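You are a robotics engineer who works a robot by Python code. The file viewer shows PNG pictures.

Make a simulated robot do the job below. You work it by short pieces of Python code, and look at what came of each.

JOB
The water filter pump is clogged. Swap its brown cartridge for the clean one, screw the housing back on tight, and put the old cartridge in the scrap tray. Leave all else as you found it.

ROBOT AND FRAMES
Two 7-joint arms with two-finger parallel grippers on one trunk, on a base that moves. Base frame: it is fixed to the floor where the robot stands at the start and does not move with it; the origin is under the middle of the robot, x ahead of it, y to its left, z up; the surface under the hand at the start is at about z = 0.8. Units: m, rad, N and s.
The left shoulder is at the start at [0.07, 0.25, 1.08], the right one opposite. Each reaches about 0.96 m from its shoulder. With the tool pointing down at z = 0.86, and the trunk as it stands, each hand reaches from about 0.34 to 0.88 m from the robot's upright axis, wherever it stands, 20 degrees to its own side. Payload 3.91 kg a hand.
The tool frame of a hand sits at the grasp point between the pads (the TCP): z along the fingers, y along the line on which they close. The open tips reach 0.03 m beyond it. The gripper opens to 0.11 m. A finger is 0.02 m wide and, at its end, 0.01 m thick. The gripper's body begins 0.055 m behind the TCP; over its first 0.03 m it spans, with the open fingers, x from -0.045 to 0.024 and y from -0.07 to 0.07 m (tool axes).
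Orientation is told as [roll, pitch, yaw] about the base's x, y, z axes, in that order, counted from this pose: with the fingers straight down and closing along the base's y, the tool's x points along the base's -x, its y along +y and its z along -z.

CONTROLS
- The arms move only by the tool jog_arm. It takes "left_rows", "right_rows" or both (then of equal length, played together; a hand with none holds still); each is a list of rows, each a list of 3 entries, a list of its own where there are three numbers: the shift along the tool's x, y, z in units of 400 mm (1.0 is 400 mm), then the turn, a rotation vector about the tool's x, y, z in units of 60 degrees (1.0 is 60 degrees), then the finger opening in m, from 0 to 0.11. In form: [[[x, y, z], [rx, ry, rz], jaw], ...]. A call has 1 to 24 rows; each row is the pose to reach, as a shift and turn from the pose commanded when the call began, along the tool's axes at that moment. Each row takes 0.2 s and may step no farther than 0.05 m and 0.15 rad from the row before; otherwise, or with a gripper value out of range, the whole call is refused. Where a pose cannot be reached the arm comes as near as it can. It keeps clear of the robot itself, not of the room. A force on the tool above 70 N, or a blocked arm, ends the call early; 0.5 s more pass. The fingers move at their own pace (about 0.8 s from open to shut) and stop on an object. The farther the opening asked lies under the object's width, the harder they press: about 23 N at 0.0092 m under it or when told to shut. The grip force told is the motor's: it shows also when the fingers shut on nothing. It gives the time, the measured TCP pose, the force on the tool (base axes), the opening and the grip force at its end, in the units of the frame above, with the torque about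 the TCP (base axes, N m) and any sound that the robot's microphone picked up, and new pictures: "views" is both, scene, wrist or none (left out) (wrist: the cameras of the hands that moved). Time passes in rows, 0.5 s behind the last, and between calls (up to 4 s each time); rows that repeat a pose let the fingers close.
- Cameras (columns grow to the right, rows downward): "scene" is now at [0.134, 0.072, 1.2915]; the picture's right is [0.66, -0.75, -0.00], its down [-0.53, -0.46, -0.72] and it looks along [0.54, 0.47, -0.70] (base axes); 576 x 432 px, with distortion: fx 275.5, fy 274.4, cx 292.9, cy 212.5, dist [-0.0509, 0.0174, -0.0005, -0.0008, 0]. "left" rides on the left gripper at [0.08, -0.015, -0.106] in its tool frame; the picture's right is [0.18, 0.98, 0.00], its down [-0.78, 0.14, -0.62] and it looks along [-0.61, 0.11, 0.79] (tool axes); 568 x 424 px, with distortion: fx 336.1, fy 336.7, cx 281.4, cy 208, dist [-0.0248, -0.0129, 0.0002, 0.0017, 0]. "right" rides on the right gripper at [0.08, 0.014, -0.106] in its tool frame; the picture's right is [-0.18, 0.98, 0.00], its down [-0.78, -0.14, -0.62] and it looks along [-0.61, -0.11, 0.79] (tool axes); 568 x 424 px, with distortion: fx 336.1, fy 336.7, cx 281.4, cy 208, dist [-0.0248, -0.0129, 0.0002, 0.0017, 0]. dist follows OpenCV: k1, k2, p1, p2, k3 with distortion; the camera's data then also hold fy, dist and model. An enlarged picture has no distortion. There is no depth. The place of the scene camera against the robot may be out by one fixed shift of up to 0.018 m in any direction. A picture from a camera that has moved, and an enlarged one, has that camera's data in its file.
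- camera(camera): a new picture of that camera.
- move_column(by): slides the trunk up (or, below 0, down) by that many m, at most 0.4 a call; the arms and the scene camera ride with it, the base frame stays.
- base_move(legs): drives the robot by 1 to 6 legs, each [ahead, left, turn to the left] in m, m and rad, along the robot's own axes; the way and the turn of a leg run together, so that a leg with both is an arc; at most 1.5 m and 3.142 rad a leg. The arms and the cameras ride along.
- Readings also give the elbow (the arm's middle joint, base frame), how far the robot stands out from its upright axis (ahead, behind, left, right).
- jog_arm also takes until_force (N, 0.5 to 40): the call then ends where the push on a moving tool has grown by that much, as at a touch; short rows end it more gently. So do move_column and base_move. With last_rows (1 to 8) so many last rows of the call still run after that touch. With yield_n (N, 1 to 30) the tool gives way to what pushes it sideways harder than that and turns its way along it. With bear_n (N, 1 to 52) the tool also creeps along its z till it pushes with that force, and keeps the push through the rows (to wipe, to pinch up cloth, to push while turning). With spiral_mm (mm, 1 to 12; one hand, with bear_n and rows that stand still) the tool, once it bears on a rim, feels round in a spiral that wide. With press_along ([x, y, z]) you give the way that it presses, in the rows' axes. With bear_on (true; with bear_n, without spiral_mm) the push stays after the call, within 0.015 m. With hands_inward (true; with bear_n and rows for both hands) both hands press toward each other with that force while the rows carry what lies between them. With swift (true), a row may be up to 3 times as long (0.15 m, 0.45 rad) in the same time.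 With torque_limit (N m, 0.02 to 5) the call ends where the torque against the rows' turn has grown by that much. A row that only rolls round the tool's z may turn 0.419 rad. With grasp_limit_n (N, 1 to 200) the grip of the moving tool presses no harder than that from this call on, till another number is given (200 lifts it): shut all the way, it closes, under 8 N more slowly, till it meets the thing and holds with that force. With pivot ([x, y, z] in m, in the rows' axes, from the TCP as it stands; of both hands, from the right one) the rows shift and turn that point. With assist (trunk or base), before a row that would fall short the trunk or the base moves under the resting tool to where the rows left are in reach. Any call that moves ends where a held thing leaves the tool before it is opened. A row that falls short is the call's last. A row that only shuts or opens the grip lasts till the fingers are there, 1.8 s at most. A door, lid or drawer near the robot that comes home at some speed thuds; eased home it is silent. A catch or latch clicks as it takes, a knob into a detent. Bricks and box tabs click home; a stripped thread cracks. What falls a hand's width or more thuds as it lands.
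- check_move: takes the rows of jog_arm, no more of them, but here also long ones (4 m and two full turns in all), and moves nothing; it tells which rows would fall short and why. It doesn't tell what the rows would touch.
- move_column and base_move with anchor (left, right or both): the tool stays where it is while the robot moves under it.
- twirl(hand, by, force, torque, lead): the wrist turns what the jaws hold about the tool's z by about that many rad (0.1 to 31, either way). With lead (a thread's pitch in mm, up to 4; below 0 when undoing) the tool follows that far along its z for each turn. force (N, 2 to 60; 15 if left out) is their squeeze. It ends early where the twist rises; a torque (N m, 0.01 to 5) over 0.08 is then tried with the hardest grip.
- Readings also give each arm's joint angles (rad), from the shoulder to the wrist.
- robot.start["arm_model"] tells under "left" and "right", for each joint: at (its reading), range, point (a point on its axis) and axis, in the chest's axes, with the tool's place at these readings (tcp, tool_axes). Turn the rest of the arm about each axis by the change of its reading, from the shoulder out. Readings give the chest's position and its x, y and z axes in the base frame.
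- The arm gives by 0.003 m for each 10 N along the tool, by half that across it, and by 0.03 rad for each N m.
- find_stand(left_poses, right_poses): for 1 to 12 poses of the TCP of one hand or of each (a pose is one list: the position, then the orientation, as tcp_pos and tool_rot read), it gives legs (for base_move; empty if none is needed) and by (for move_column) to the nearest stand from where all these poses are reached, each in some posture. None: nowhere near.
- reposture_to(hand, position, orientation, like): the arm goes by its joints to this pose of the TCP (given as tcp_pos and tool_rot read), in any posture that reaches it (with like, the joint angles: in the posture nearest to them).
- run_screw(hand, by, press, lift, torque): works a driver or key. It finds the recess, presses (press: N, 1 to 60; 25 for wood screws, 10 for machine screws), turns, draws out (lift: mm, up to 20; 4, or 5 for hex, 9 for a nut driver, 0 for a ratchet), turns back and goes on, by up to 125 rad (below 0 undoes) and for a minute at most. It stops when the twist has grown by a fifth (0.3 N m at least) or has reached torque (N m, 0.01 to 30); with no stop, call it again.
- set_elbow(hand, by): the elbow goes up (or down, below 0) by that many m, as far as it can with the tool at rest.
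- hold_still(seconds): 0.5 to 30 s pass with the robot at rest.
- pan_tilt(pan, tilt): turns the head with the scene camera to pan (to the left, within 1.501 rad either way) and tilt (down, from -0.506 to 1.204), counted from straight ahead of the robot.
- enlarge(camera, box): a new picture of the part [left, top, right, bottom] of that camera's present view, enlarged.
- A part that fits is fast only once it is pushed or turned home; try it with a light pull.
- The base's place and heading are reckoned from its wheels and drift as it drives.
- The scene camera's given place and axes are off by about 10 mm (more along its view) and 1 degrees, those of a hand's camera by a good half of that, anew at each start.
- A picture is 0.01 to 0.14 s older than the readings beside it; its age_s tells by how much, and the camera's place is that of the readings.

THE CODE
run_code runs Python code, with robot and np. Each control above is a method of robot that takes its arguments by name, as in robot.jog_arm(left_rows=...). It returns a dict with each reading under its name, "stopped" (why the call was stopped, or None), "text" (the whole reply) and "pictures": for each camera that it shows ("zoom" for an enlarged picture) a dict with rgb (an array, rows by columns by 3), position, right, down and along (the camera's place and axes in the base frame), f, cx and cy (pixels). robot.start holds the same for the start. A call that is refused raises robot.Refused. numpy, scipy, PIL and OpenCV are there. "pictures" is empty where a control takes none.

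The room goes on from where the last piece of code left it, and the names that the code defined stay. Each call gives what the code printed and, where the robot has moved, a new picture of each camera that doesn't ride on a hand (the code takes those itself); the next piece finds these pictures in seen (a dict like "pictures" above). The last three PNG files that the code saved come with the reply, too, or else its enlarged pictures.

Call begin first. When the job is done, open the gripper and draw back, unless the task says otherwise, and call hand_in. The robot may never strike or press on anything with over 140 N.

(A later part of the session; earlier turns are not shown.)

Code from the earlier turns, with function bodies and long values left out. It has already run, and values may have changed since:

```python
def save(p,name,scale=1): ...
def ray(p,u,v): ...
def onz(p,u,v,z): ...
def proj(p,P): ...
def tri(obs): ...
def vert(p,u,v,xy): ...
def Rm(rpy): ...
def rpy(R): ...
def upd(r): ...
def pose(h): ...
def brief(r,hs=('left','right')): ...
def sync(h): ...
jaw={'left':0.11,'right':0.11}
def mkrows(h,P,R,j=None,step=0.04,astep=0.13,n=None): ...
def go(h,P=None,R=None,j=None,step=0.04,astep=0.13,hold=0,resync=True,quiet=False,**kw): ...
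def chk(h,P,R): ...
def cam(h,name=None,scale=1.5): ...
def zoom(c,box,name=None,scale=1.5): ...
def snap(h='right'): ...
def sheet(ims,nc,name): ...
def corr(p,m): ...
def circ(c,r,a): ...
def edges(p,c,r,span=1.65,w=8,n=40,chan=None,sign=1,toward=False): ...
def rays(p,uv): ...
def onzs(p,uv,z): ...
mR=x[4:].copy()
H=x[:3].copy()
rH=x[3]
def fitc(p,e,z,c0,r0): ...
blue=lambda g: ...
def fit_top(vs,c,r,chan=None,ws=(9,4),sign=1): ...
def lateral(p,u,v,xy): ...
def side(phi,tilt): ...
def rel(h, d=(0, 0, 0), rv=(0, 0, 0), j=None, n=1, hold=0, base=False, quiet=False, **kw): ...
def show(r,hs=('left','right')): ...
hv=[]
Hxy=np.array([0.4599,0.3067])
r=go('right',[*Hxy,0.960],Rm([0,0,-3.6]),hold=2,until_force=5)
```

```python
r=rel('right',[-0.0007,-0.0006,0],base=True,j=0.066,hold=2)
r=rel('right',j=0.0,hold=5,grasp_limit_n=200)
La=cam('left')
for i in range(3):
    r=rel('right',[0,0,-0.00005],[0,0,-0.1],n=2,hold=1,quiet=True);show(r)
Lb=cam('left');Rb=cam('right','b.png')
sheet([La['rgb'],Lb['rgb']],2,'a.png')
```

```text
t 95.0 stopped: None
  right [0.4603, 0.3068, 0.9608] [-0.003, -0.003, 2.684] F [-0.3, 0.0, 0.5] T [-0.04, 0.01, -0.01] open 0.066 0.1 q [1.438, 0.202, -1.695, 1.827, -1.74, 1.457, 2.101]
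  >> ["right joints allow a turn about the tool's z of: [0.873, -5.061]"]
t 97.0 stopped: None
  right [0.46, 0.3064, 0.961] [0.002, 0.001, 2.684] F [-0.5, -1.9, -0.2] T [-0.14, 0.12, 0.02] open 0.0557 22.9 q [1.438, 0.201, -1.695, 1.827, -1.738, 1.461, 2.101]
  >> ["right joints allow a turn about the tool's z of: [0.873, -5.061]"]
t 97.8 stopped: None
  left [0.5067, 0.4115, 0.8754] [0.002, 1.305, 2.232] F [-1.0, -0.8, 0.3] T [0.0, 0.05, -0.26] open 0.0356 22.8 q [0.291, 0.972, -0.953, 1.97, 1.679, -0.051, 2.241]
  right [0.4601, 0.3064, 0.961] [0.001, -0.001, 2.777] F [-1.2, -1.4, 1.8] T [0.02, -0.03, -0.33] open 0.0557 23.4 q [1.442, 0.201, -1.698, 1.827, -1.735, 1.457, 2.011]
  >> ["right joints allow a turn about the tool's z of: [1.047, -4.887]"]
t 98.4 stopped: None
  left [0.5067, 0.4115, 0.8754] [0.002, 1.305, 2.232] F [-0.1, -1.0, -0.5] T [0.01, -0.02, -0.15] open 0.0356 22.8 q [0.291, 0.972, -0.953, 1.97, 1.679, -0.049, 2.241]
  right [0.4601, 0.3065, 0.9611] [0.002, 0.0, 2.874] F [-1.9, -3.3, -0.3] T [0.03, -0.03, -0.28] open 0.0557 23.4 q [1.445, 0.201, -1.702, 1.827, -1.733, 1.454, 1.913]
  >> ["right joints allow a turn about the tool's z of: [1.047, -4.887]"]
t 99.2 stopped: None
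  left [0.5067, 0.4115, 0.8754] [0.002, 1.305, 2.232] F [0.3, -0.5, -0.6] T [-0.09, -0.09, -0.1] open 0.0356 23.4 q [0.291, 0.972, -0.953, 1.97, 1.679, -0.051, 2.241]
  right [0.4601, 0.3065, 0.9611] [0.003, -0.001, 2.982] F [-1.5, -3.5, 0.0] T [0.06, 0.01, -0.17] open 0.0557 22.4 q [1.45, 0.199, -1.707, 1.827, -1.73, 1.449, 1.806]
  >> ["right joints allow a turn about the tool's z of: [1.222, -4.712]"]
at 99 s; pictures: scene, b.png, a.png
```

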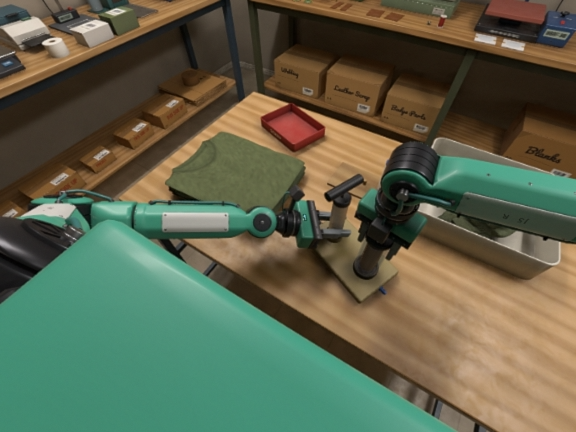

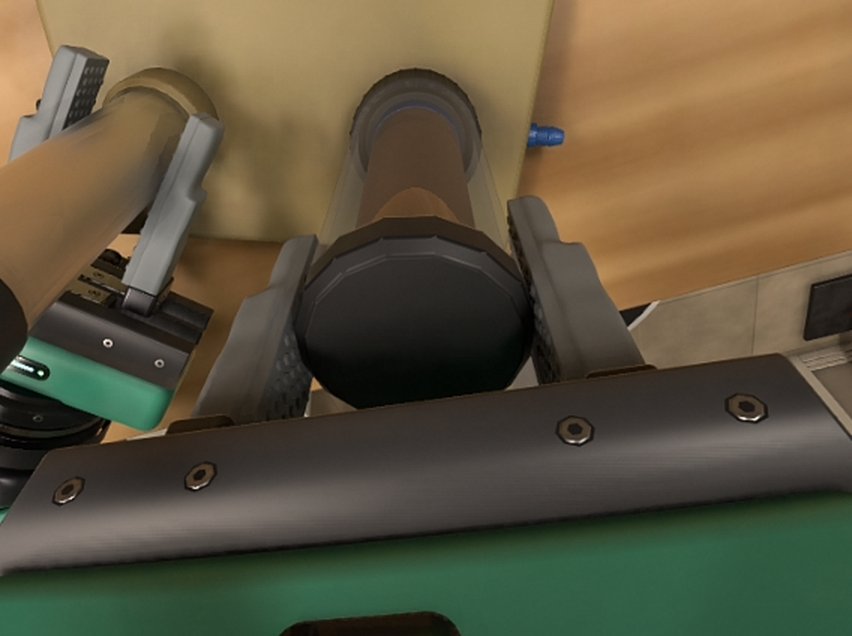

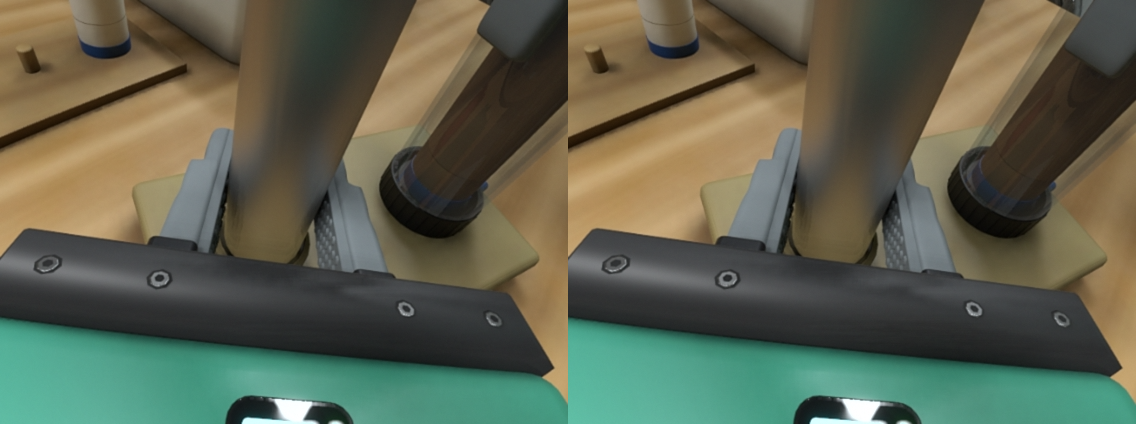

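```python
tot=0.3;zc=0.0
def line(r,h='right'):
    print(f"tot {tot:6.2f} zc {zc*1000:5.1f}",r[h+'_tcp_pos'],r[h+'_tool_rot'],'F',r[h+'_contact_force'],'T',r[h+'_torque'],'op',r[h+'_opening'],'q7',r[h+'_joint angles'][6],'LF',r['left_contact_force'],r['stopped'],[l for l in r['text'].split('\n') if 'sound' in l.lower() or 'click' in l.lower() or 'heard' in l.lower()])
fz=0
for i in range(10):
    dz=0.4*0.003/(2*np.pi)+np.clip(fz*0.0001,-0.0005,0.0005)
    r=rel('right',[0,0,-dz],[0,0,-0.4],n=3,hold=3,quiet=True);tot+=0.4;zc+=dz
    fz=r['right_contact_force'][2];line(r)
    if r['stopped'] or np.linalg.norm(r['right_contact_force'])>15: break
Lc=cam('left');Rc=cam('right','b.png')
sheet([La['rgb'],Lc['rgb']],2,'a.png')
```

```text
tot   0.70 zc   0.2 [0.4601, 0.3065, 0.9613] [0.002, 0.0, -2.897] F [0.7, -2.9, -0.6] T [0.02, -0.01, -0.04] op 0.0557 q7 1.407 LF [-1.7, 1.6, -0.6] None []
tot   1.10 zc   0.3 [0.4591, 0.3065, 0.9612] [0.002, 0.001, -2.496] F [-1.7, -2.7, 2.7] T [0.02, 0.0, -0.01] op 0.0557 q7 1.007 LF [-0.7, 3.3, -0.5] None []
tot   1.50 zc   0.8 [0.4591, 0.3065, 0.9614] [0.002, 0.0, -2.098] F [-1.4, -2.8, 2.2] T [0.01, 0.02, -0.04] op 0.0557 q7 0.611 LF [-1.0, 3.1, 0.5] None []
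tot   1.90 zc   1.2 [0.459, 0.3065, 0.9616] [0.002, 0.001, -1.7] F [-1.7, -2.0, 0.6] T [0.0, -0.01, -0.07] op 0.0557 q7 0.215 LF [-1.9, 2.3, -0.4] None []
tot   2.30 zc   1.4 [0.4587, 0.3068, 0.9613] [0.002, -0.001, -1.294] F [-0.8, -2.9, -0.4] T [0.04, 0.02, -0.02] op 0.0557 q7 -0.188 LF [-1.2, 1.8, 0.0] None []
tot   2.70 zc   1.6 [0.4586, 0.3068, 0.9615] [0.002, -0.002, -0.896] F [-0.8, -2.7, -0.2] T [0.05, -0.01, 0.0] op 0.0557 q7 -0.586 LF [-1.1, 1.6, -0.8] None []
tot   3.10 zc   1.8 [0.4586, 0.3068, 0.9617] [0.001, 0.0, -0.494] F [-2.1, -2.9, -1.6] T [0.02, -0.01, -0.06] op 0.0557 q7 -0.988 LF [-0.7, 3.0, 0.5] None []
tot   3.50 zc   1.8 [0.4591, 0.3068, 0.9609] [0.003, -0.002, -0.098] F [-1.9, 0.3, -1.0] T [0.11, -0.01, -0.01] op 0.0557 q7 -1.384 LF [-0.3, 1.0, 0.2] None []
tot   3.90 zc   1.9 [0.4591, 0.3067, 0.9611] [0.003, 0.001, 0.303] F [-2.8, -0.2, -1.4] T [0.01, -0.02, -0.05] op 0.0557 q7 -1.784 LF [-1.9, 0.7, 0.0] None []
tot   4.30 zc   1.9 [0.4591, 0.3067, 0.9612] [0.001, 0.0, 0.705] F [-3.6, -1.3, 0.8] T [0.0, -0.01, -0.05] op 0.0557 q7 -2.189 LF [-0.2, 1.8, 0.2] None []
at 112 s; pictures: scene, b.png, a.png
```

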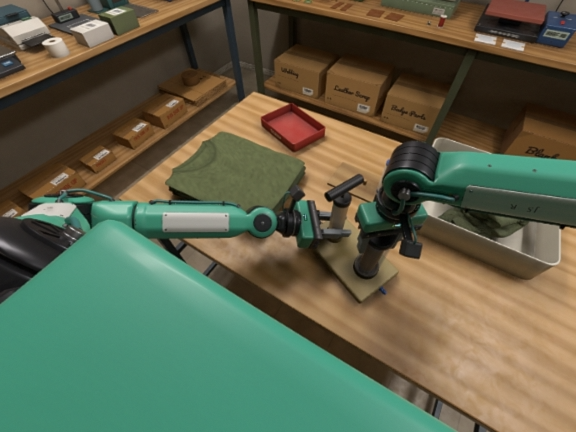

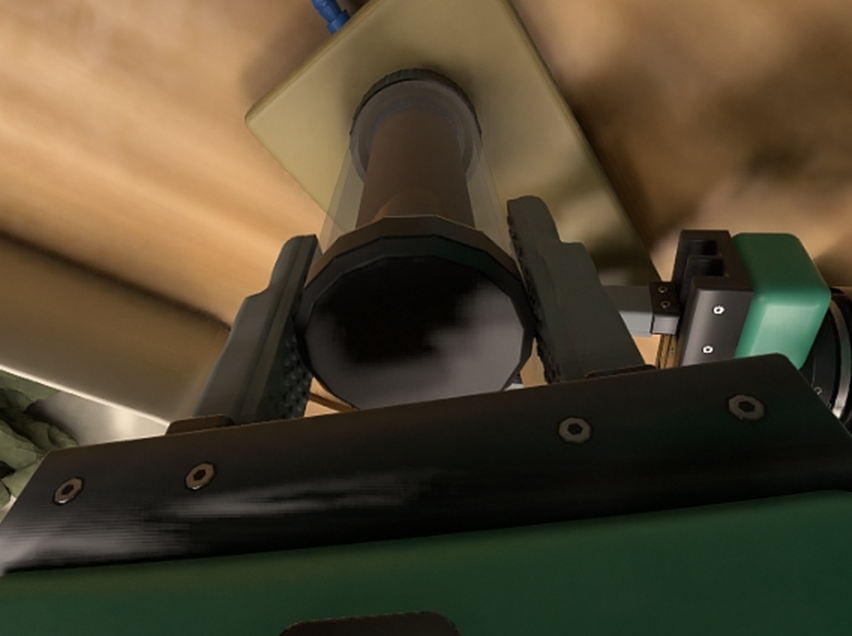

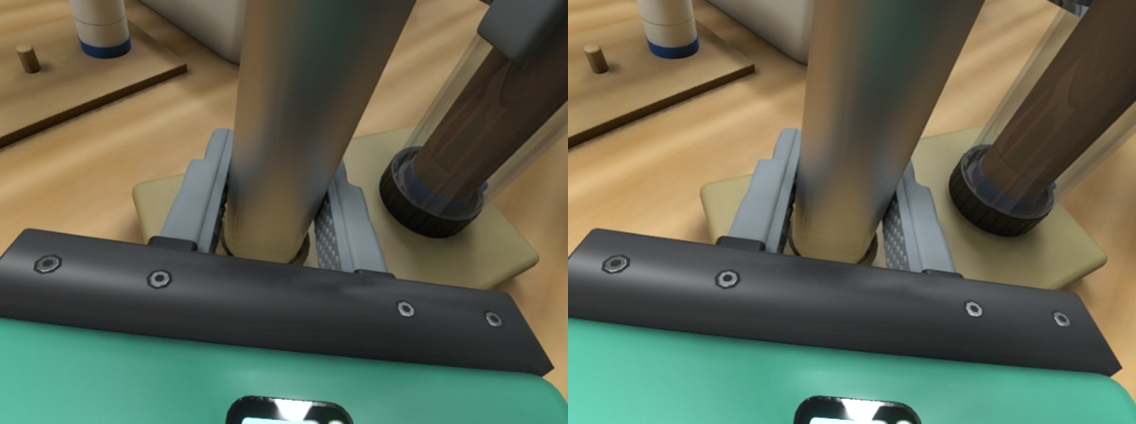

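```python
for i in range(3):
    r=rel('right',[0,0,-0.001],hold=3,quiet=True);zc+=0.001;line(r)
    if r['right_contact_force'][2]<-5: break
```

```text
tot   4.30 zc   2.9 [0.4591, 0.3067, 0.9612] [0.001, 0.0, 0.705] F [-3.9, -1.2, -0.8] T [0.02, -0.01, -0.03] op 0.0557 q7 -2.187 LF [-0.5, 2.2, -0.6] None []
tot   4.30 zc   3.9 [0.4591, 0.3067, 0.9612] [0.001, 0.0, 0.705] F [-2.4, -2.2, -3.6] T [0.06, -0.03, 0.01] op 0.0557 q7 -2.187 LF [-0.8, 0.4, 0.7] None []
tot   4.30 zc   4.9 [0.4591, 0.3067, 0.9613] [0.001, 0.0, 0.705] F [-1.8, -3.1, -6.6] T [0.06, -0.03, -0.04] op 0.0557 q7 -2.185 LF [-0.1, 0.5, -0.3] None []
at 115 s; pictures: scene
```

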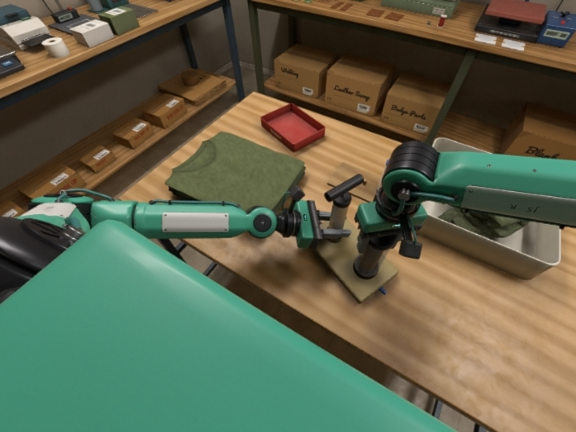

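```python
r=rel('right',[0,0,0.003],hold=2,quiet=True);zc-=0.003;line(r)
r=rel('right',j=0.07,hold=3,quiet=True);line(r)
r=rel('right',rv=[0,0,4.3],n=14,hold=2,quiet=True);line(r)
r=rel('right',j=0.0,hold=4,quiet=True);line(r)
r=rel('right',[0,0,-0.0012],hold=2,quiet=True);zc+=0.0012;line(r)
fz=r['right_contact_force'][2]
for i in range(11):
    dz=0.4*0.003/(2*np.pi)+np.clip((fz+3)*0.00015,-0.0005,0.0005)
    r=rel('right',[0,0,-dz],[0,0,-0.4],n=3,hold=3,quiet=True);tot+=0.4;zc+=dz
    fz=r['right_contact_force'][2];line(r)
    if r['stopped'] or np.linalg.norm(r['right_contact_force'])>15: break
Lc=cam('left');Rc=cam('right','b.png')
sheet([La['rgb'],Lc['rgb']],2,'a.png')
```

```text
tot   4.30 zc   1.9 [0.4591, 0.3067, 0.9612] [0.001, 0.0, 0.705] F [-2.6, -3.5, -1.6] T [0.01, -0.02, 0.03] op 0.0557 q7 -2.185 LF [-1.2, 1.7, -0.3] None []
tot   4.30 zc   1.9 [0.4595, 0.3067, 0.961] [0.001, 0.001, 0.705] F [-0.5, -0.3, -0.1] T [0.01, 0.04, -0.01] op 0.07 q7 -2.187 LF [-1.7, -0.7, -0.5] None []
tot   4.30 zc   1.9 [0.4606, 0.3066, 0.9633] [-0.002, 0.002, 2.684] F [-0.6, 0.2, 1.0] T [-0.02, 0.03, 0.01] op 0.07 q7 2.103 LF [-1.5, -0.6, -0.5] None []
tot   4.30 zc   1.9 [0.4606, 0.3063, 0.9634] [0.0, 0.002, 2.683] F [-1.3, -2.5, -0.3] T [0.02, -0.01, -0.01] op 0.0561 q7 2.103 LF [-1.1, 0.9, -0.1] None []
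tot   4.30 zc   3.1 [0.4606, 0.3063, 0.9634] [0.0, 0.002, 2.683] F [-1.1, -3.2, 0.1] T [0.03, -0.04, 0.01] op 0.0561 q7 2.103 LF [0.2, 1.5, -0.4] None []
tot   4.70 zc   3.8 [0.4606, 0.3064, 0.9636] [-0.003, 0.0, 3.086] F [-0.6, -1.9, -0.2] T [0.02, -0.08, 0.01] op 0.0561 q7 1.707 LF [-0.8, -0.6, -0.4] None []
tot   5.10 zc   4.4 [0.4606, 0.3065, 0.9638] [-0.001, 0.001, -2.798] F [-2.0, -1.3, -2.9] T [0.09, -0.02, -0.05] op 0.0561 q7 1.307 LF [-0.5, -0.3, 1.3] None []
tot   5.50 zc   4.6 [0.4602, 0.3066, 0.9623] [-0.001, 0.0, -2.394] F [-2.8, -0.4, -2.9] T [-0.03, -0.09, -0.04] op 0.0561 q7 0.906 LF [-1.2, -2.0, 2.4] None []
tot   5.90 zc   4.8 [0.46, 0.3067, 0.9625] [-0.004, 0.001, -1.993] F [-1.4, -2.3, -3.5] T [0.0, -0.02, -0.03] op 0.0561 q7 0.508 LF [-0.4, 0.9, 0.2] None []
tot   6.30 zc   4.9 [0.4599, 0.3067, 0.9627] [-0.001, 0.001, -1.602] F [-3.4, 0.2, -2.3] T [0.01, -0.04, -0.05] op 0.0561 q7 0.112 LF [-0.9, -1.1, 1.0] None []
tot   6.70 zc   5.2 [0.46, 0.3071, 0.9633] [-0.001, -0.001, -1.193] F [-3.2, 1.4, -2.0] T [0.02, -0.07, -0.04] op 0.0561 q7 -0.291 LF [-0.5, -1.5, 0.4] None []
tot   7.10 zc   5.6 [0.4599, 0.3071, 0.9634] [-0.001, 0.001, -0.797] F [-2.8, -1.6, -2.6] T [0.02, -0.02, -0.04] op 0.0561 q7 -0.686 LF [-0.8, -1.1, -0.3] None []
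tot   7.50 zc   5.8 [0.4598, 0.307, 0.9636] [-0.001, 0.005, -0.395] F [-2.7, 0.3, -2.5] T [0.01, -0.08, -0.03] op 0.0561 q7 -1.086 LF [-1.5, -1.2, -0.2] None []
tot   7.90 zc   6.1 [0.4598, 0.3068, 0.9638] [-0.002, 0.001, 0.005] F [-2.6, 0.4, -3.5] T [0.05, -0.07, -0.06] op 0.0561 q7 -1.487 LF [-0.1, -0.1, 0.0] None []
tot   8.30 zc   6.2 [0.459, 0.3071, 0.9646] [-0.003, 0.002, 0.399] F [-2.9, 0.7, -2.8] T [0.03, -0.06, 0.01] op 0.0561 q7 -1.881 LF [-0.3, -0.6, 1.7] None []
tot   8.70 zc   6.4 [0.4591, 0.3071, 0.9648] [-0.002, 0.002, 0.801] F [-3.6, -3.1, -6.4] T [0.06, -0.1, -0.04] op 0.0561 q7 -2.281 LF [0.3, 1.9, 0.1] None []
at 137 s; pictures: scene, b.png, a.png
```

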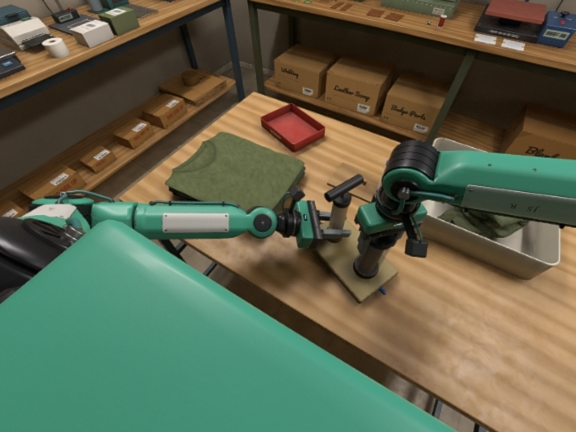

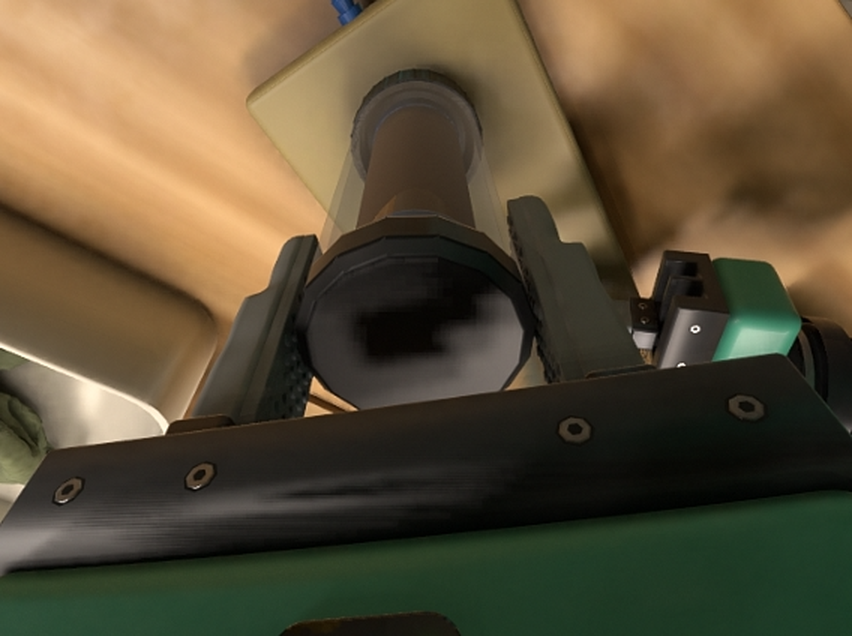

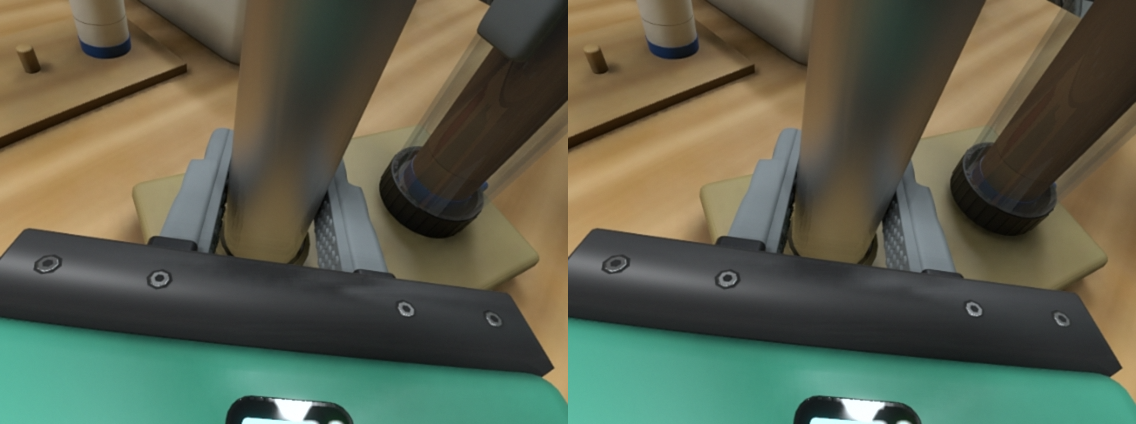

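```python
r=rel('right',[0,0,0.002],hold=2,quiet=True);zc-=0.002;line(r)
r=rel('right',j=0.07,hold=3,quiet=True);line(r)
r=rel('right',rv=[0,0,4.4],n=14,hold=2,quiet=True);line(r)
r=rel('right',j=0.0,hold=4,quiet=True);line(r)
r=rel('right',[0,0,-0.002],hold=2,quiet=True);zc+=0.002;line(r)
fz=r['right_contact_force'][2];z0=r['right_tcp_pos'][2]
for i in range(11):
    dz=0.4*0.003/(2*np.pi)+np.clip((fz+4)*0.00015,-0.0005,0.0005)
    r=rel('right',[0,0,-dz],[0,0,-0.4],n=3,hold=3,quiet=True);tot+=0.4;zc+=dz
    fz=r['right_contact_force'][2];line(r)
    if r['stopped'] or np.linalg.norm(r['right_contact_force'])>15 or r['right_tcp_pos'][2]>z0+0.004: break
Lc=cam('left');Rc=cam('right','b.png')
sheet([La['rgb'],Lc['rgb']],2,'a.png')
```

```text
tot   8.70 zc   4.4 [0.4591, 0.307, 0.9648] [-0.002, 0.002, 0.803] F [-6.1, -2.1, -2.0] T [0.02, -0.04, 0.0] op 0.0561 q7 -2.285 LF [-0.2, 0.0, 0.2] None []
tot   8.70 zc   4.4 [0.4591, 0.3075, 0.9649] [-0.001, 0.003, 0.805] F [-0.3, 0.5, 0.0] T [0.02, 0.0, -0.01] op 0.0705 q7 -2.285 LF [0.3, -0.5, -0.4] None []
tot   8.70 zc   4.4 [0.461, 0.3073, 0.965] [0.003, 0.0, 2.683] F [-1.4, 0.3, 0.2] T [-0.01, 0.01, -0.03] op 0.0705 q7 2.098 LF [-0.1, -0.2, 0.0] None []
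tot   8.70 zc   4.4 [0.4598, 0.3062, 0.9655] [0.004, 0.002, 2.683] F [-0.4, -1.4, -0.4] T [0.05, -0.07, 0.02] op 0.0561 q7 2.1 LF [0.1, 1.7, 0.6] None []
tot   8.70 zc   6.4 [0.4599, 0.3062, 0.9655] [0.004, 0.002, 2.683] F [-1.6, -2.7, -6.2] T [0.08, -0.08, 0.01] op 0.0561 q7 2.1 LF [-1.1, -0.6, -0.2] None []
tot   9.10 zc   6.3 [0.4599, 0.3064, 0.9657] [0.003, 0.001, 3.087] F [-2.2, -1.1, -7.3] T [0.05, -0.02, -0.03] op 0.0561 q7 1.7 LF [-1.1, 0.0, 0.8] None []
tot   9.50 zc   6.0 [0.4599, 0.3066, 0.9659] [0.002, -0.001, -2.794] F [-2.1, -3.1, -3.6] T [-0.03, 0.01, -0.03] op 0.0561 q7 1.302 LF [0.0, -0.4, 0.2] None []
tot   9.90 zc   6.2 [0.4603, 0.307, 0.966] [0.0, 0.001, -2.398] F [1.9, 1.5, -0.7] T [0.06, -0.04, 0.03] op 0.0561 q7 0.911 LF [-1.1, -3.0, 2.3] None []
tot  10.30 zc   6.9 [0.4601, 0.3071, 0.9662] [0.003, 0.002, -1.995] F [3.1, 1.4, -2.2] T [0.03, -0.03, -0.06] op 0.0561 q7 0.51 LF [-1.8, -2.5, 2.2] None []
tot  10.70 zc   7.4 [0.4601, 0.3071, 0.9664] [0.002, 0.002, -1.591] F [-3.2, 1.3, -5.2] T [0.07, -0.08, -0.01] op 0.0561 q7 0.108 LF [-1.0, -0.4, 0.6] None []
tot  11.10 zc   7.4 [0.4602, 0.3071, 0.9659] [0.001, 0.001, -1.197] F [-2.5, 1.1, -2.8] T [0.06, -0.04, -0.07] op 0.0561 q7 -0.286 LF [-0.1, 0.3, 0.4] None []
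tot  11.50 zc   7.8 [0.46, 0.307, 0.9661] [0.002, 0.0, -0.798] F [-2.9, 0.6, -2.4] T [-0.02, -0.1, -0.05] op 0.0561 q7 -0.686 LF [-0.8, -0.5, -0.3] None []
tot  11.90 zc   8.2 [0.4599, 0.3069, 0.9663] [0.003, 0.002, -0.398] F [-3.6, -3.8, -3.8] T [0.1, -0.07, -0.02] op 0.0561 q7 -1.086 LF [1.0, 1.8, 0.3] None []
tot  12.30 zc   8.4 [0.459, 0.3069, 0.9667] [0.001, 0.003, 0.007] F [-5.2, -0.8, -5.3] T [0.03, -0.07, -0.02] op 0.0561 q7 -1.491 LF [0.6, -1.0, 0.1] None []
tot  12.70 zc   8.4 [0.4591, 0.3067, 0.9669] [0.001, 0.002, 0.404] F [-4.0, -3.2, -1.3] T [0.04, -0.11, -0.03] op 0.0561 q7 -1.885 LF [2.4, 1.7, -0.6] None []
tot  13.10 zc   9.0 [0.4591, 0.3065, 0.9671] [0.002, 0.002, 0.805] F [-0.9, -2.0, -8.4] T [0.07, -0.05, -0.01] op 0.0561 q7 -2.285 LF [0.1, -0.1, 0.5] None []
at 159 s; pictures: scene, b.png, a.png
```

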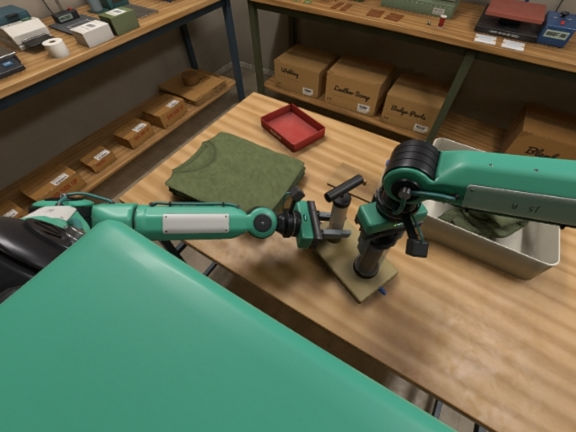

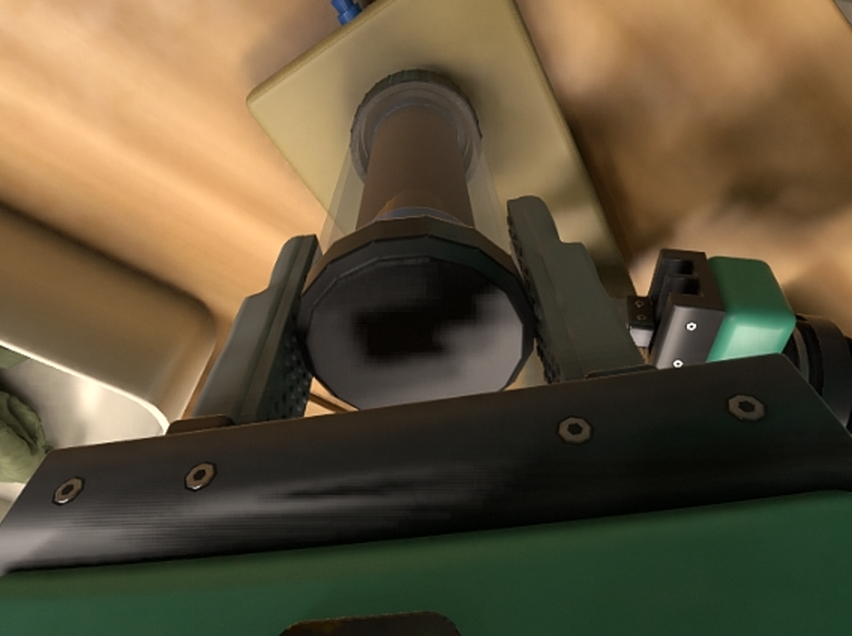

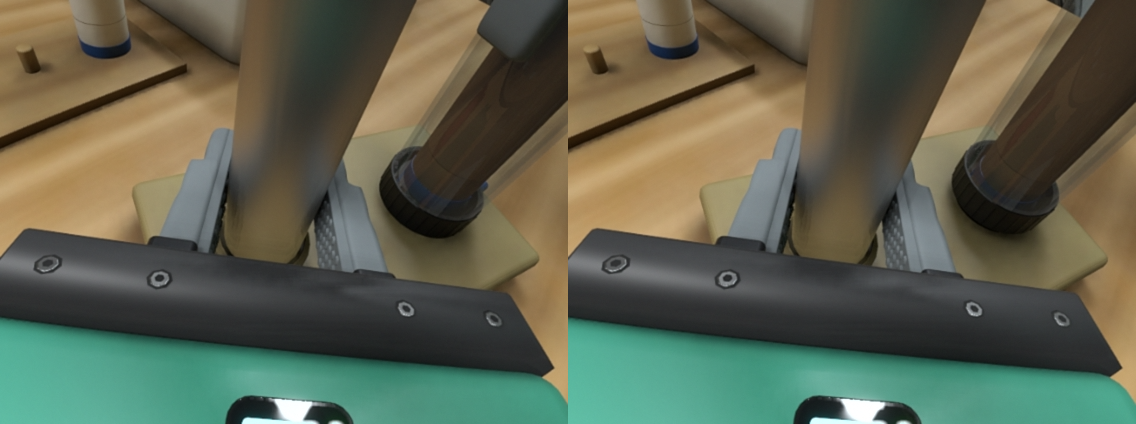

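```python
def stroke_undo():
    global tot,zc,r
    r=rel('right',[0,0,0.0025],hold=2,quiet=True);zc-=0.0025;line(r)
    r=rel('right',j=0.07,hold=3,quiet=True);line(r)
    r=rel('right',rv=[0,0,4.4],n=14,hold=2,quiet=True);line(r)
    r=rel('right',j=0.0,hold=4,quiet=True);line(r)
    r=rel('right',[0,0,-0.002],hold=2,quiet=True);zc+=0.002;line(r)
    fz=r['right_contact_force'][2];z0=r['right_tcp_pos'][2]
    for i in range(11):
        dz=0.4*0.003/(2*np.pi)+np.clip((fz+4)*0.00015,-0.0005,0.0005)
        r=rel('right',[0,0,-dz],[0,0,-0.4],n=3,hold=3,quiet=True);tot+=0.4;zc+=dz
        fz=r['right_contact_force'][2];line(r)
        if r['stopped'] or np.linalg.norm(r['right_contact_force'])>15 or r['right_tcp_pos'][2]>z0+0.004: break
stroke_undo()
Lc=cam('left');Rc=cam('right','b.png')
sheet([La['rgb'],Lc['rgb']],2,'a.png')
```

```text
tot  13.10 zc   6.5 [0.4591, 0.3065, 0.967] [0.002, 0.002, 0.805] F [-3.4, -2.3, -2.7] T [0.01, -0.03, 0.01] op 0.0561 q7 -2.286 LF [0.0, -0.2, -0.4] None []
tot  13.10 zc   6.5 [0.4593, 0.307, 0.9671] [0.002, 0.004, 0.805] F [-0.3, 0.2, -0.3] T [0.0, 0.0, -0.01] op 0.0701 q7 -2.286 LF [0.1, -0.7, 1.1] None []
tot  13.10 zc   6.5 [0.461, 0.3079, 0.9673] [-0.002, 0.002, 2.685] F [0.2, -0.2, -0.3] T [-0.05, 0.0, 0.04] op 0.0701 q7 2.098 LF [0.2, -1.5, 1.1] None []
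tot  13.10 zc   6.5 [0.4604, 0.3073, 0.9675] [0.004, 0.0, 2.684] F [-1.8, -2.3, -0.7] T [0.04, -0.03, 0.03] op 0.0562 q7 2.096 LF [1.0, 0.6, 0.5] None []
tot  13.10 zc   8.5 [0.4604, 0.3074, 0.9675] [0.004, 0.0, 2.684] F [-2.8, -3.3, -4.8] T [0.07, -0.07, 0.0] op 0.0562 q7 2.096 LF [-0.4, -0.6, 0.6] None []
tot  13.50 zc   8.6 [0.4604, 0.3073, 0.9677] [0.002, -0.001, 3.089] F [-2.0, -3.1, -6.2] T [0.0, -0.04, -0.01] op 0.0562 q7 1.698 LF [-0.7, -0.1, -0.5] None []
tot  13.90 zc   8.4 [0.4604, 0.3073, 0.9679] [0.003, 0.0, -2.795] F [-2.2, -2.8, -4.6] T [0.07, 0.0, 0.01] op 0.0562 q7 1.3 LF [0.1, 1.0, 0.3] None []
tot  14.30 zc   8.5 [0.4597, 0.3062, 0.9671] [0.0, -0.001, -2.4] F [-0.9, -3.0, -5.9] T [0.04, -0.05, -0.05] op 0.0562 q7 0.911 LF [0.7, -0.1, 0.0] None []
tot  14.70 zc   8.4 [0.4597, 0.3062, 0.9673] [0.002, 0.0, -1.999] F [-1.4, -0.8, -6.7] T [0.04, -0.04, -0.07] op 0.0562 q7 0.513 LF [-0.9, -0.5, -0.5] None []
tot  15.10 zc   8.2 [0.4597, 0.3061, 0.9675] [0.002, 0.0, -1.599] F [-1.2, -2.0, -6.0] T [0.03, -0.03, -0.04] op 0.0562 q7 0.113 LF [0.9, 0.2, -0.4] None []
tot  15.50 zc   8.1 [0.4598, 0.3062, 0.9676] [0.001, -0.001, -1.198] F [-3.9, -3.9, -1.6] T [0.05, -0.02, -0.05] op 0.0562 q7 -0.291 LF [2.4, 0.4, 0.6] None []
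tot  15.90 zc   8.7 [0.4591, 0.3055, 0.968] [0.001, 0.0, -0.798] F [-3.9, -5.1, -4.4] T [0.04, -0.09, -0.07] op 0.0562 q7 -0.686 LF [0.2, -0.2, -0.2] None []
tot  16.30 zc   8.8 [0.4591, 0.3055, 0.9682] [0.002, 0.0, -0.4] F [-1.2, -3.2, -4.4] T [-0.02, 0.0, 0.0] op 0.0562 q7 -1.084 LF [1.4, -0.4, -0.6] None []
tot  16.70 zc   8.9 [0.4591, 0.3055, 0.9684] [0.002, -0.001, -0.004] F [-2.3, -3.0, -5.0] T [0.01, -0.01, -0.03] op 0.0562 q7 -1.482 LF [0.3, -1.3, -0.3] None []
tot  17.10 zc   9.0 [0.4597, 0.3064, 0.969] [0.002, 0.001, 0.403] F [-2.8, -2.3, -2.3] T [0.02, -0.02, -0.03] op 0.0562 q7 -1.885 LF [0.0, 0.1, -0.5] None []
tot  17.50 zc   9.4 [0.4597, 0.3064, 0.9692] [0.002, 0.0, 0.8] F [-2.1, -2.8, -5.0] T [0.03, -0.04, -0.04] op 0.0562 q7 -2.285 LF [-0.3, -0.9, -0.4] None []
at 181 s; pictures: scene, b.png, a.png
```

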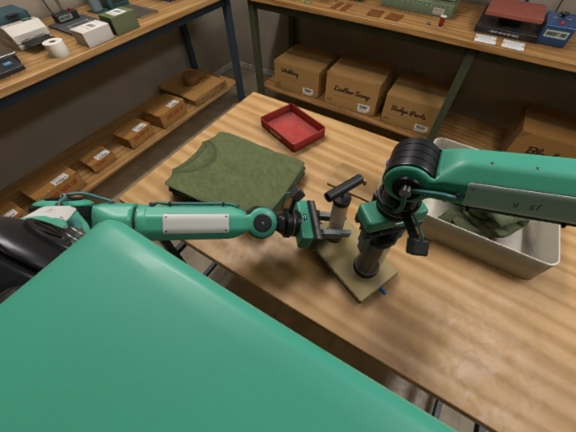

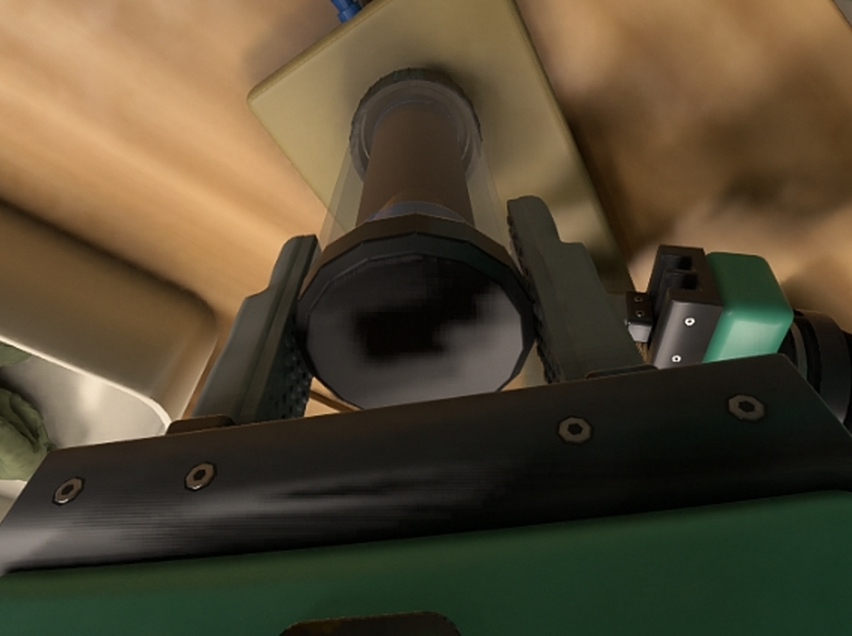

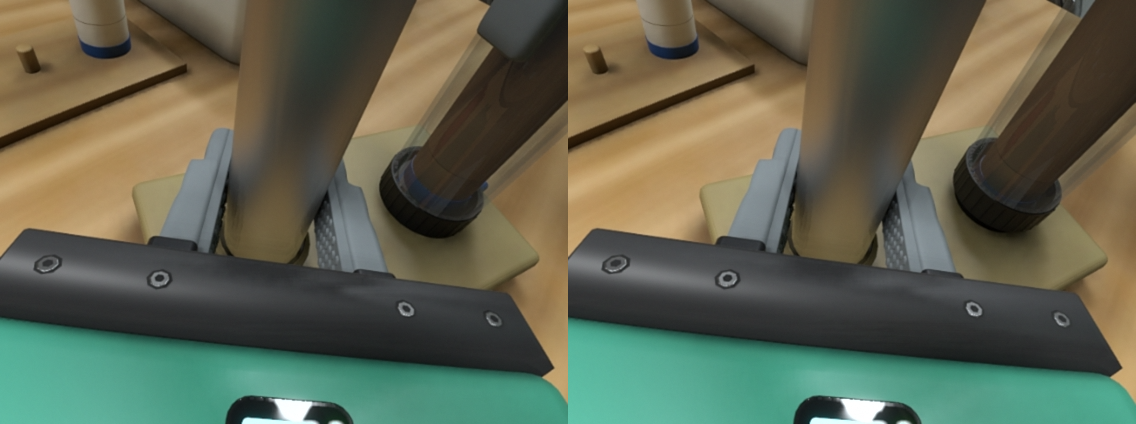

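```python
stroke_undo()
Lc=cam('left');Rc=cam('right','b.png')
sheet([La['rgb'],Lc['rgb']],2,'a.png')
```

```text
tot  17.50 zc   6.9 [0.4597, 0.3064, 0.9692] [0.002, 0.001, 0.803] F [-2.6, -3.7, 3.2] T [-0.01, 0.07, -0.02] op 0.0562 q7 -2.286 LF [0.7, 1.0, -0.9] None []
tot  17.50 zc   6.9 [0.4599, 0.3069, 0.9693] [0.002, 0.002, 0.803] F [-0.8, -0.7, 0.3] T [0.0, -0.01, 0.01] op 0.0701 q7 -2.286 LF [1.0, -1.0, 1.1] None []
tot  17.50 zc   6.9 [0.4613, 0.308, 0.9681] [0.003, -0.002, 2.686] F [-0.6, -0.5, -0.2] T [0.0, 0.01, 0.0] op 0.0701 q7 2.093 LF [0.3, 0.5, 1.1] None []
tot  17.50 zc   6.9 [0.4595, 0.3072, 0.9668] [0.0, 0.002, 2.689] F [-1.2, -2.3, -0.6] T [0.02, -0.05, 0.02] op 0.0558 q7 2.094 LF [1.1, 0.5, -0.9] None []
tot  17.50 zc   8.9 [0.4595, 0.3072, 0.9668] [0.0, 0.002, 2.689] F [-2.4, -2.5, -2.9] T [0.06, -0.01, -0.02] op 0.0558 q7 2.094 LF [0.2, -0.6, 0.7] None []
tot  17.90 zc   9.3 [0.4596, 0.3073, 0.967] [0.001, 0.001, 3.091] F [-2.2, -3.6, -3.9] T [0.03, 0.0, -0.03] op 0.0558 q7 1.698 LF [0.3, -0.5, 0.2] None []
tot  18.30 zc   9.5 [0.4595, 0.3074, 0.9672] [0.001, 0.001, -2.794] F [-1.6, -4.5, -5.5] T [0.07, -0.04, -0.08] op 0.0558 q7 1.304 LF [-0.2, 2.0, 0.4] None []
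tot  18.70 zc   9.5 [0.4601, 0.308, 0.9683] [0.001, 0.002, -2.392] F [-0.8, -2.6, -4.6] T [0.04, -0.03, -0.05] op 0.0558 q7 0.901 LF [-1.0, 1.2, 0.7] None []
tot  19.10 zc   9.6 [0.4595, 0.3064, 0.9703] [0.005, 0.002, -1.994] F [1.2, -0.5, -0.5] T [0.0, -0.06, 0.02] op 0.0558 q7 0.51 LF [-0.8, -1.4, 1.6] None []
tot  19.50 zc  10.2 [0.4602, 0.3074, 0.9708] [0.003, 0.0, -1.592] F [0.3, -0.6, -1.7] T [0.01, -0.04, -0.02] op 0.0558 q7 0.108 LF [0.3, 0.0, -0.6] None []
tot  19.90 zc  10.8 [0.4604, 0.3073, 0.9709] [-0.001, -0.006, -1.2] F [-1.3, 0.8, -0.5] T [-0.04, 0.01, -0.01] op 0.0558 q7 -0.286 LF [-0.1, -0.7, 1.1] None []
at 197 s; pictures: scene, b.png, a.png
```

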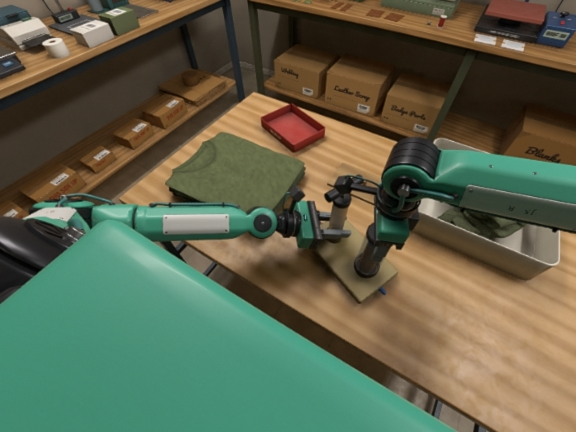

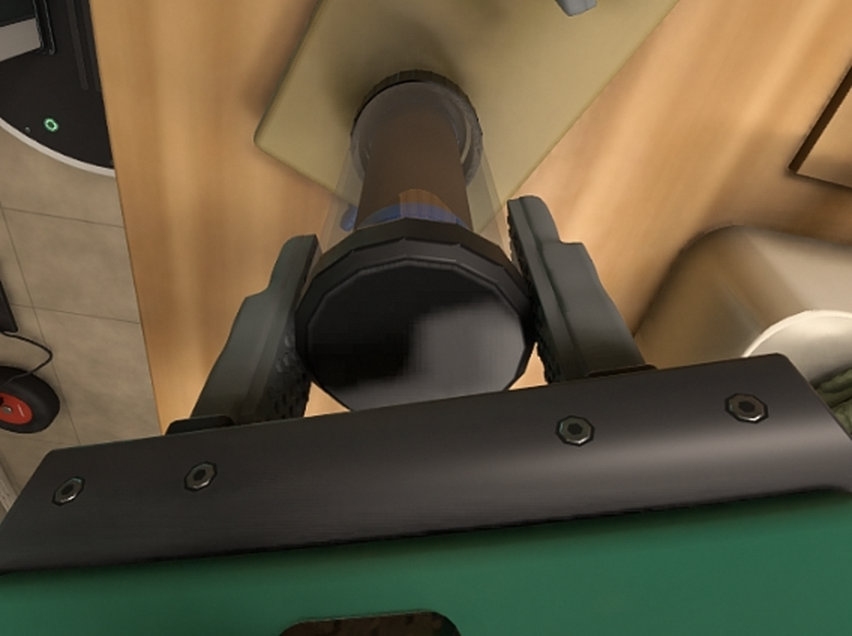

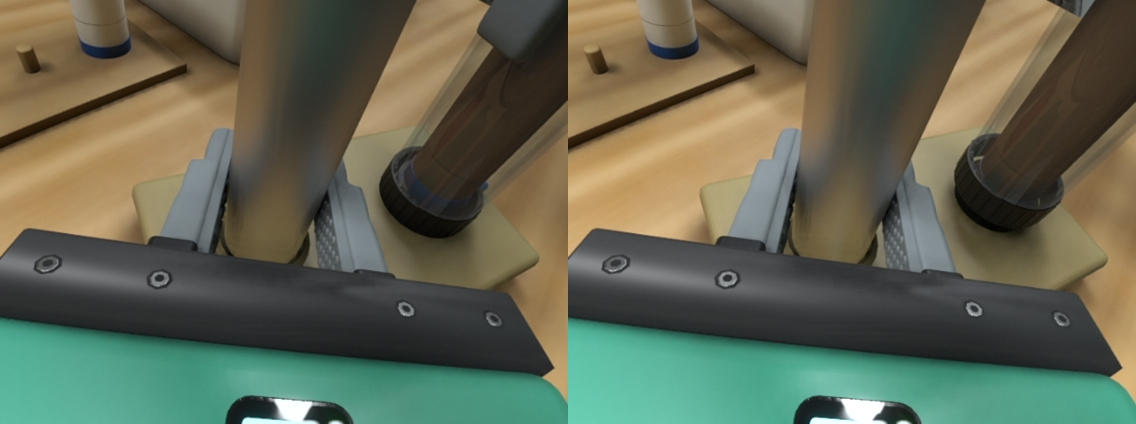

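```python
Rh_off=Rc
r=rel('right',[0,0,0.02],base=True,n=4,hold=2,until_force=6)
Ld=cam('left','a.png',2);Rd=cam('right','b.png')
```

```text
t 198.2 stopped: None
  right [0.4601, 0.3076, 0.9928] [-0.001, -0.006, -1.2] F [-0.3, 0.5, -1.2] T [-0.01, 0.02, -0.01] open 0.0558 23.1 q [1.543, 0.194, -1.724, 1.841, -1.642, 1.429, -0.283]
  >> ["right joints allow a turn about the tool's z of: [3.316, -2.618]"]
at 198 s; pictures: scene, a.png, b.png
```

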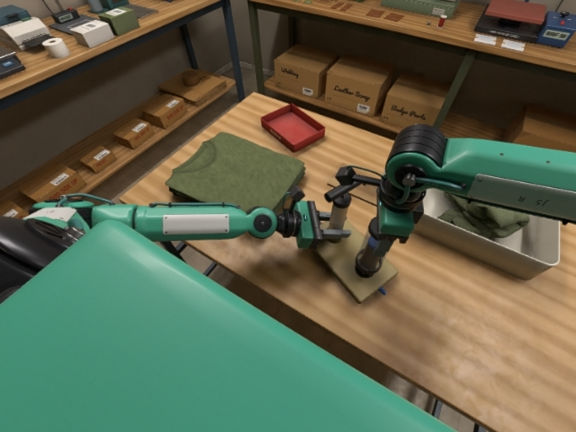

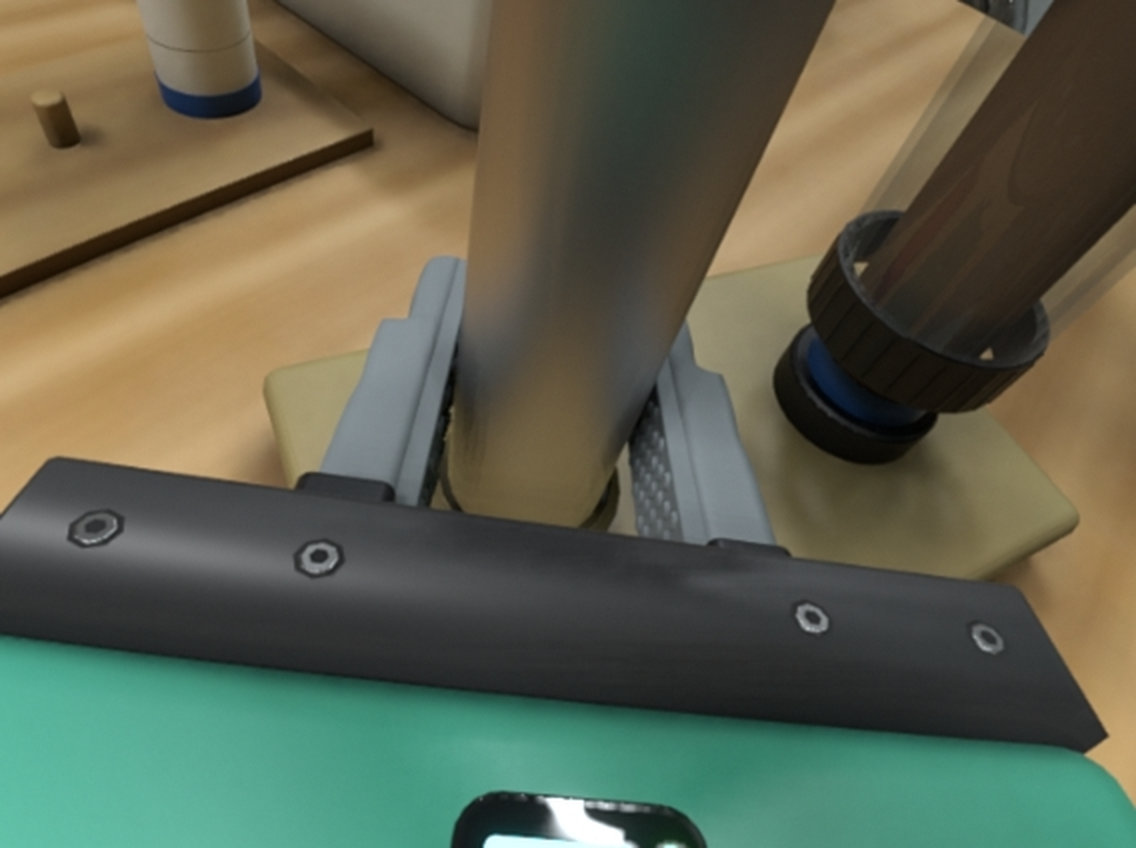

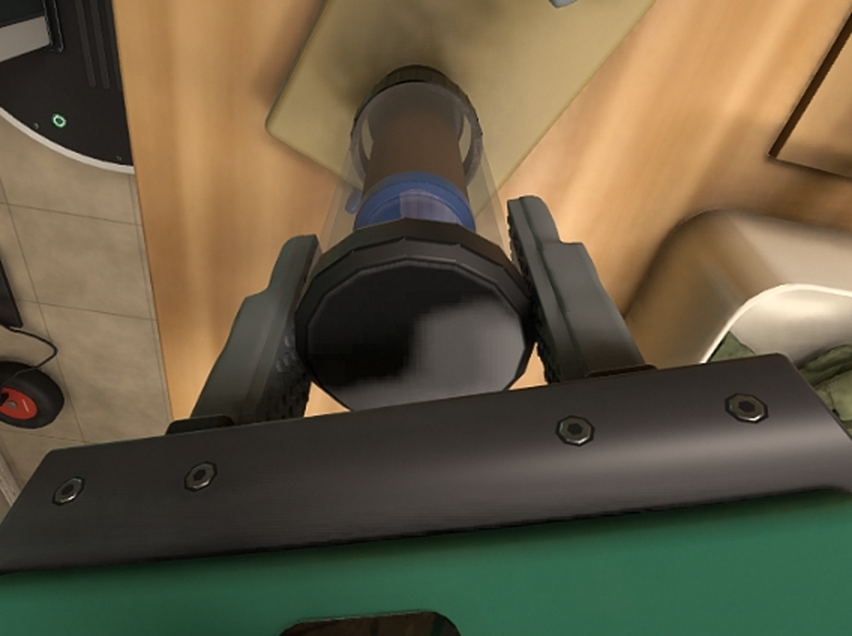

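```python
r=rel('right',[0,0,0.135],base=True,n=18,hold=1,until_force=6)
Le=cam('left');Re=cam('right')
zoom('scene',[290,130,450,300],'b.png',1.5)
sheet([Le['rgb'],Re['rgb']],2,'a.png')
```

```text
t 204.0 stopped: None
  right [0.4606, 0.3054, 1.126] [-0.001, -0.006, -1.2] F [0.5, 0.1, -0.9] T [0.01, 0.02, -0.02] open 0.0558 23.3 q [1.73, 0.208, -1.555, 1.847, -1.41, 1.58, -0.3]
  >> ["right joints allow a turn about the tool's z of: [4.014, -2.618]"]
at 204 s; pictures: scene, b.png, a.png
```

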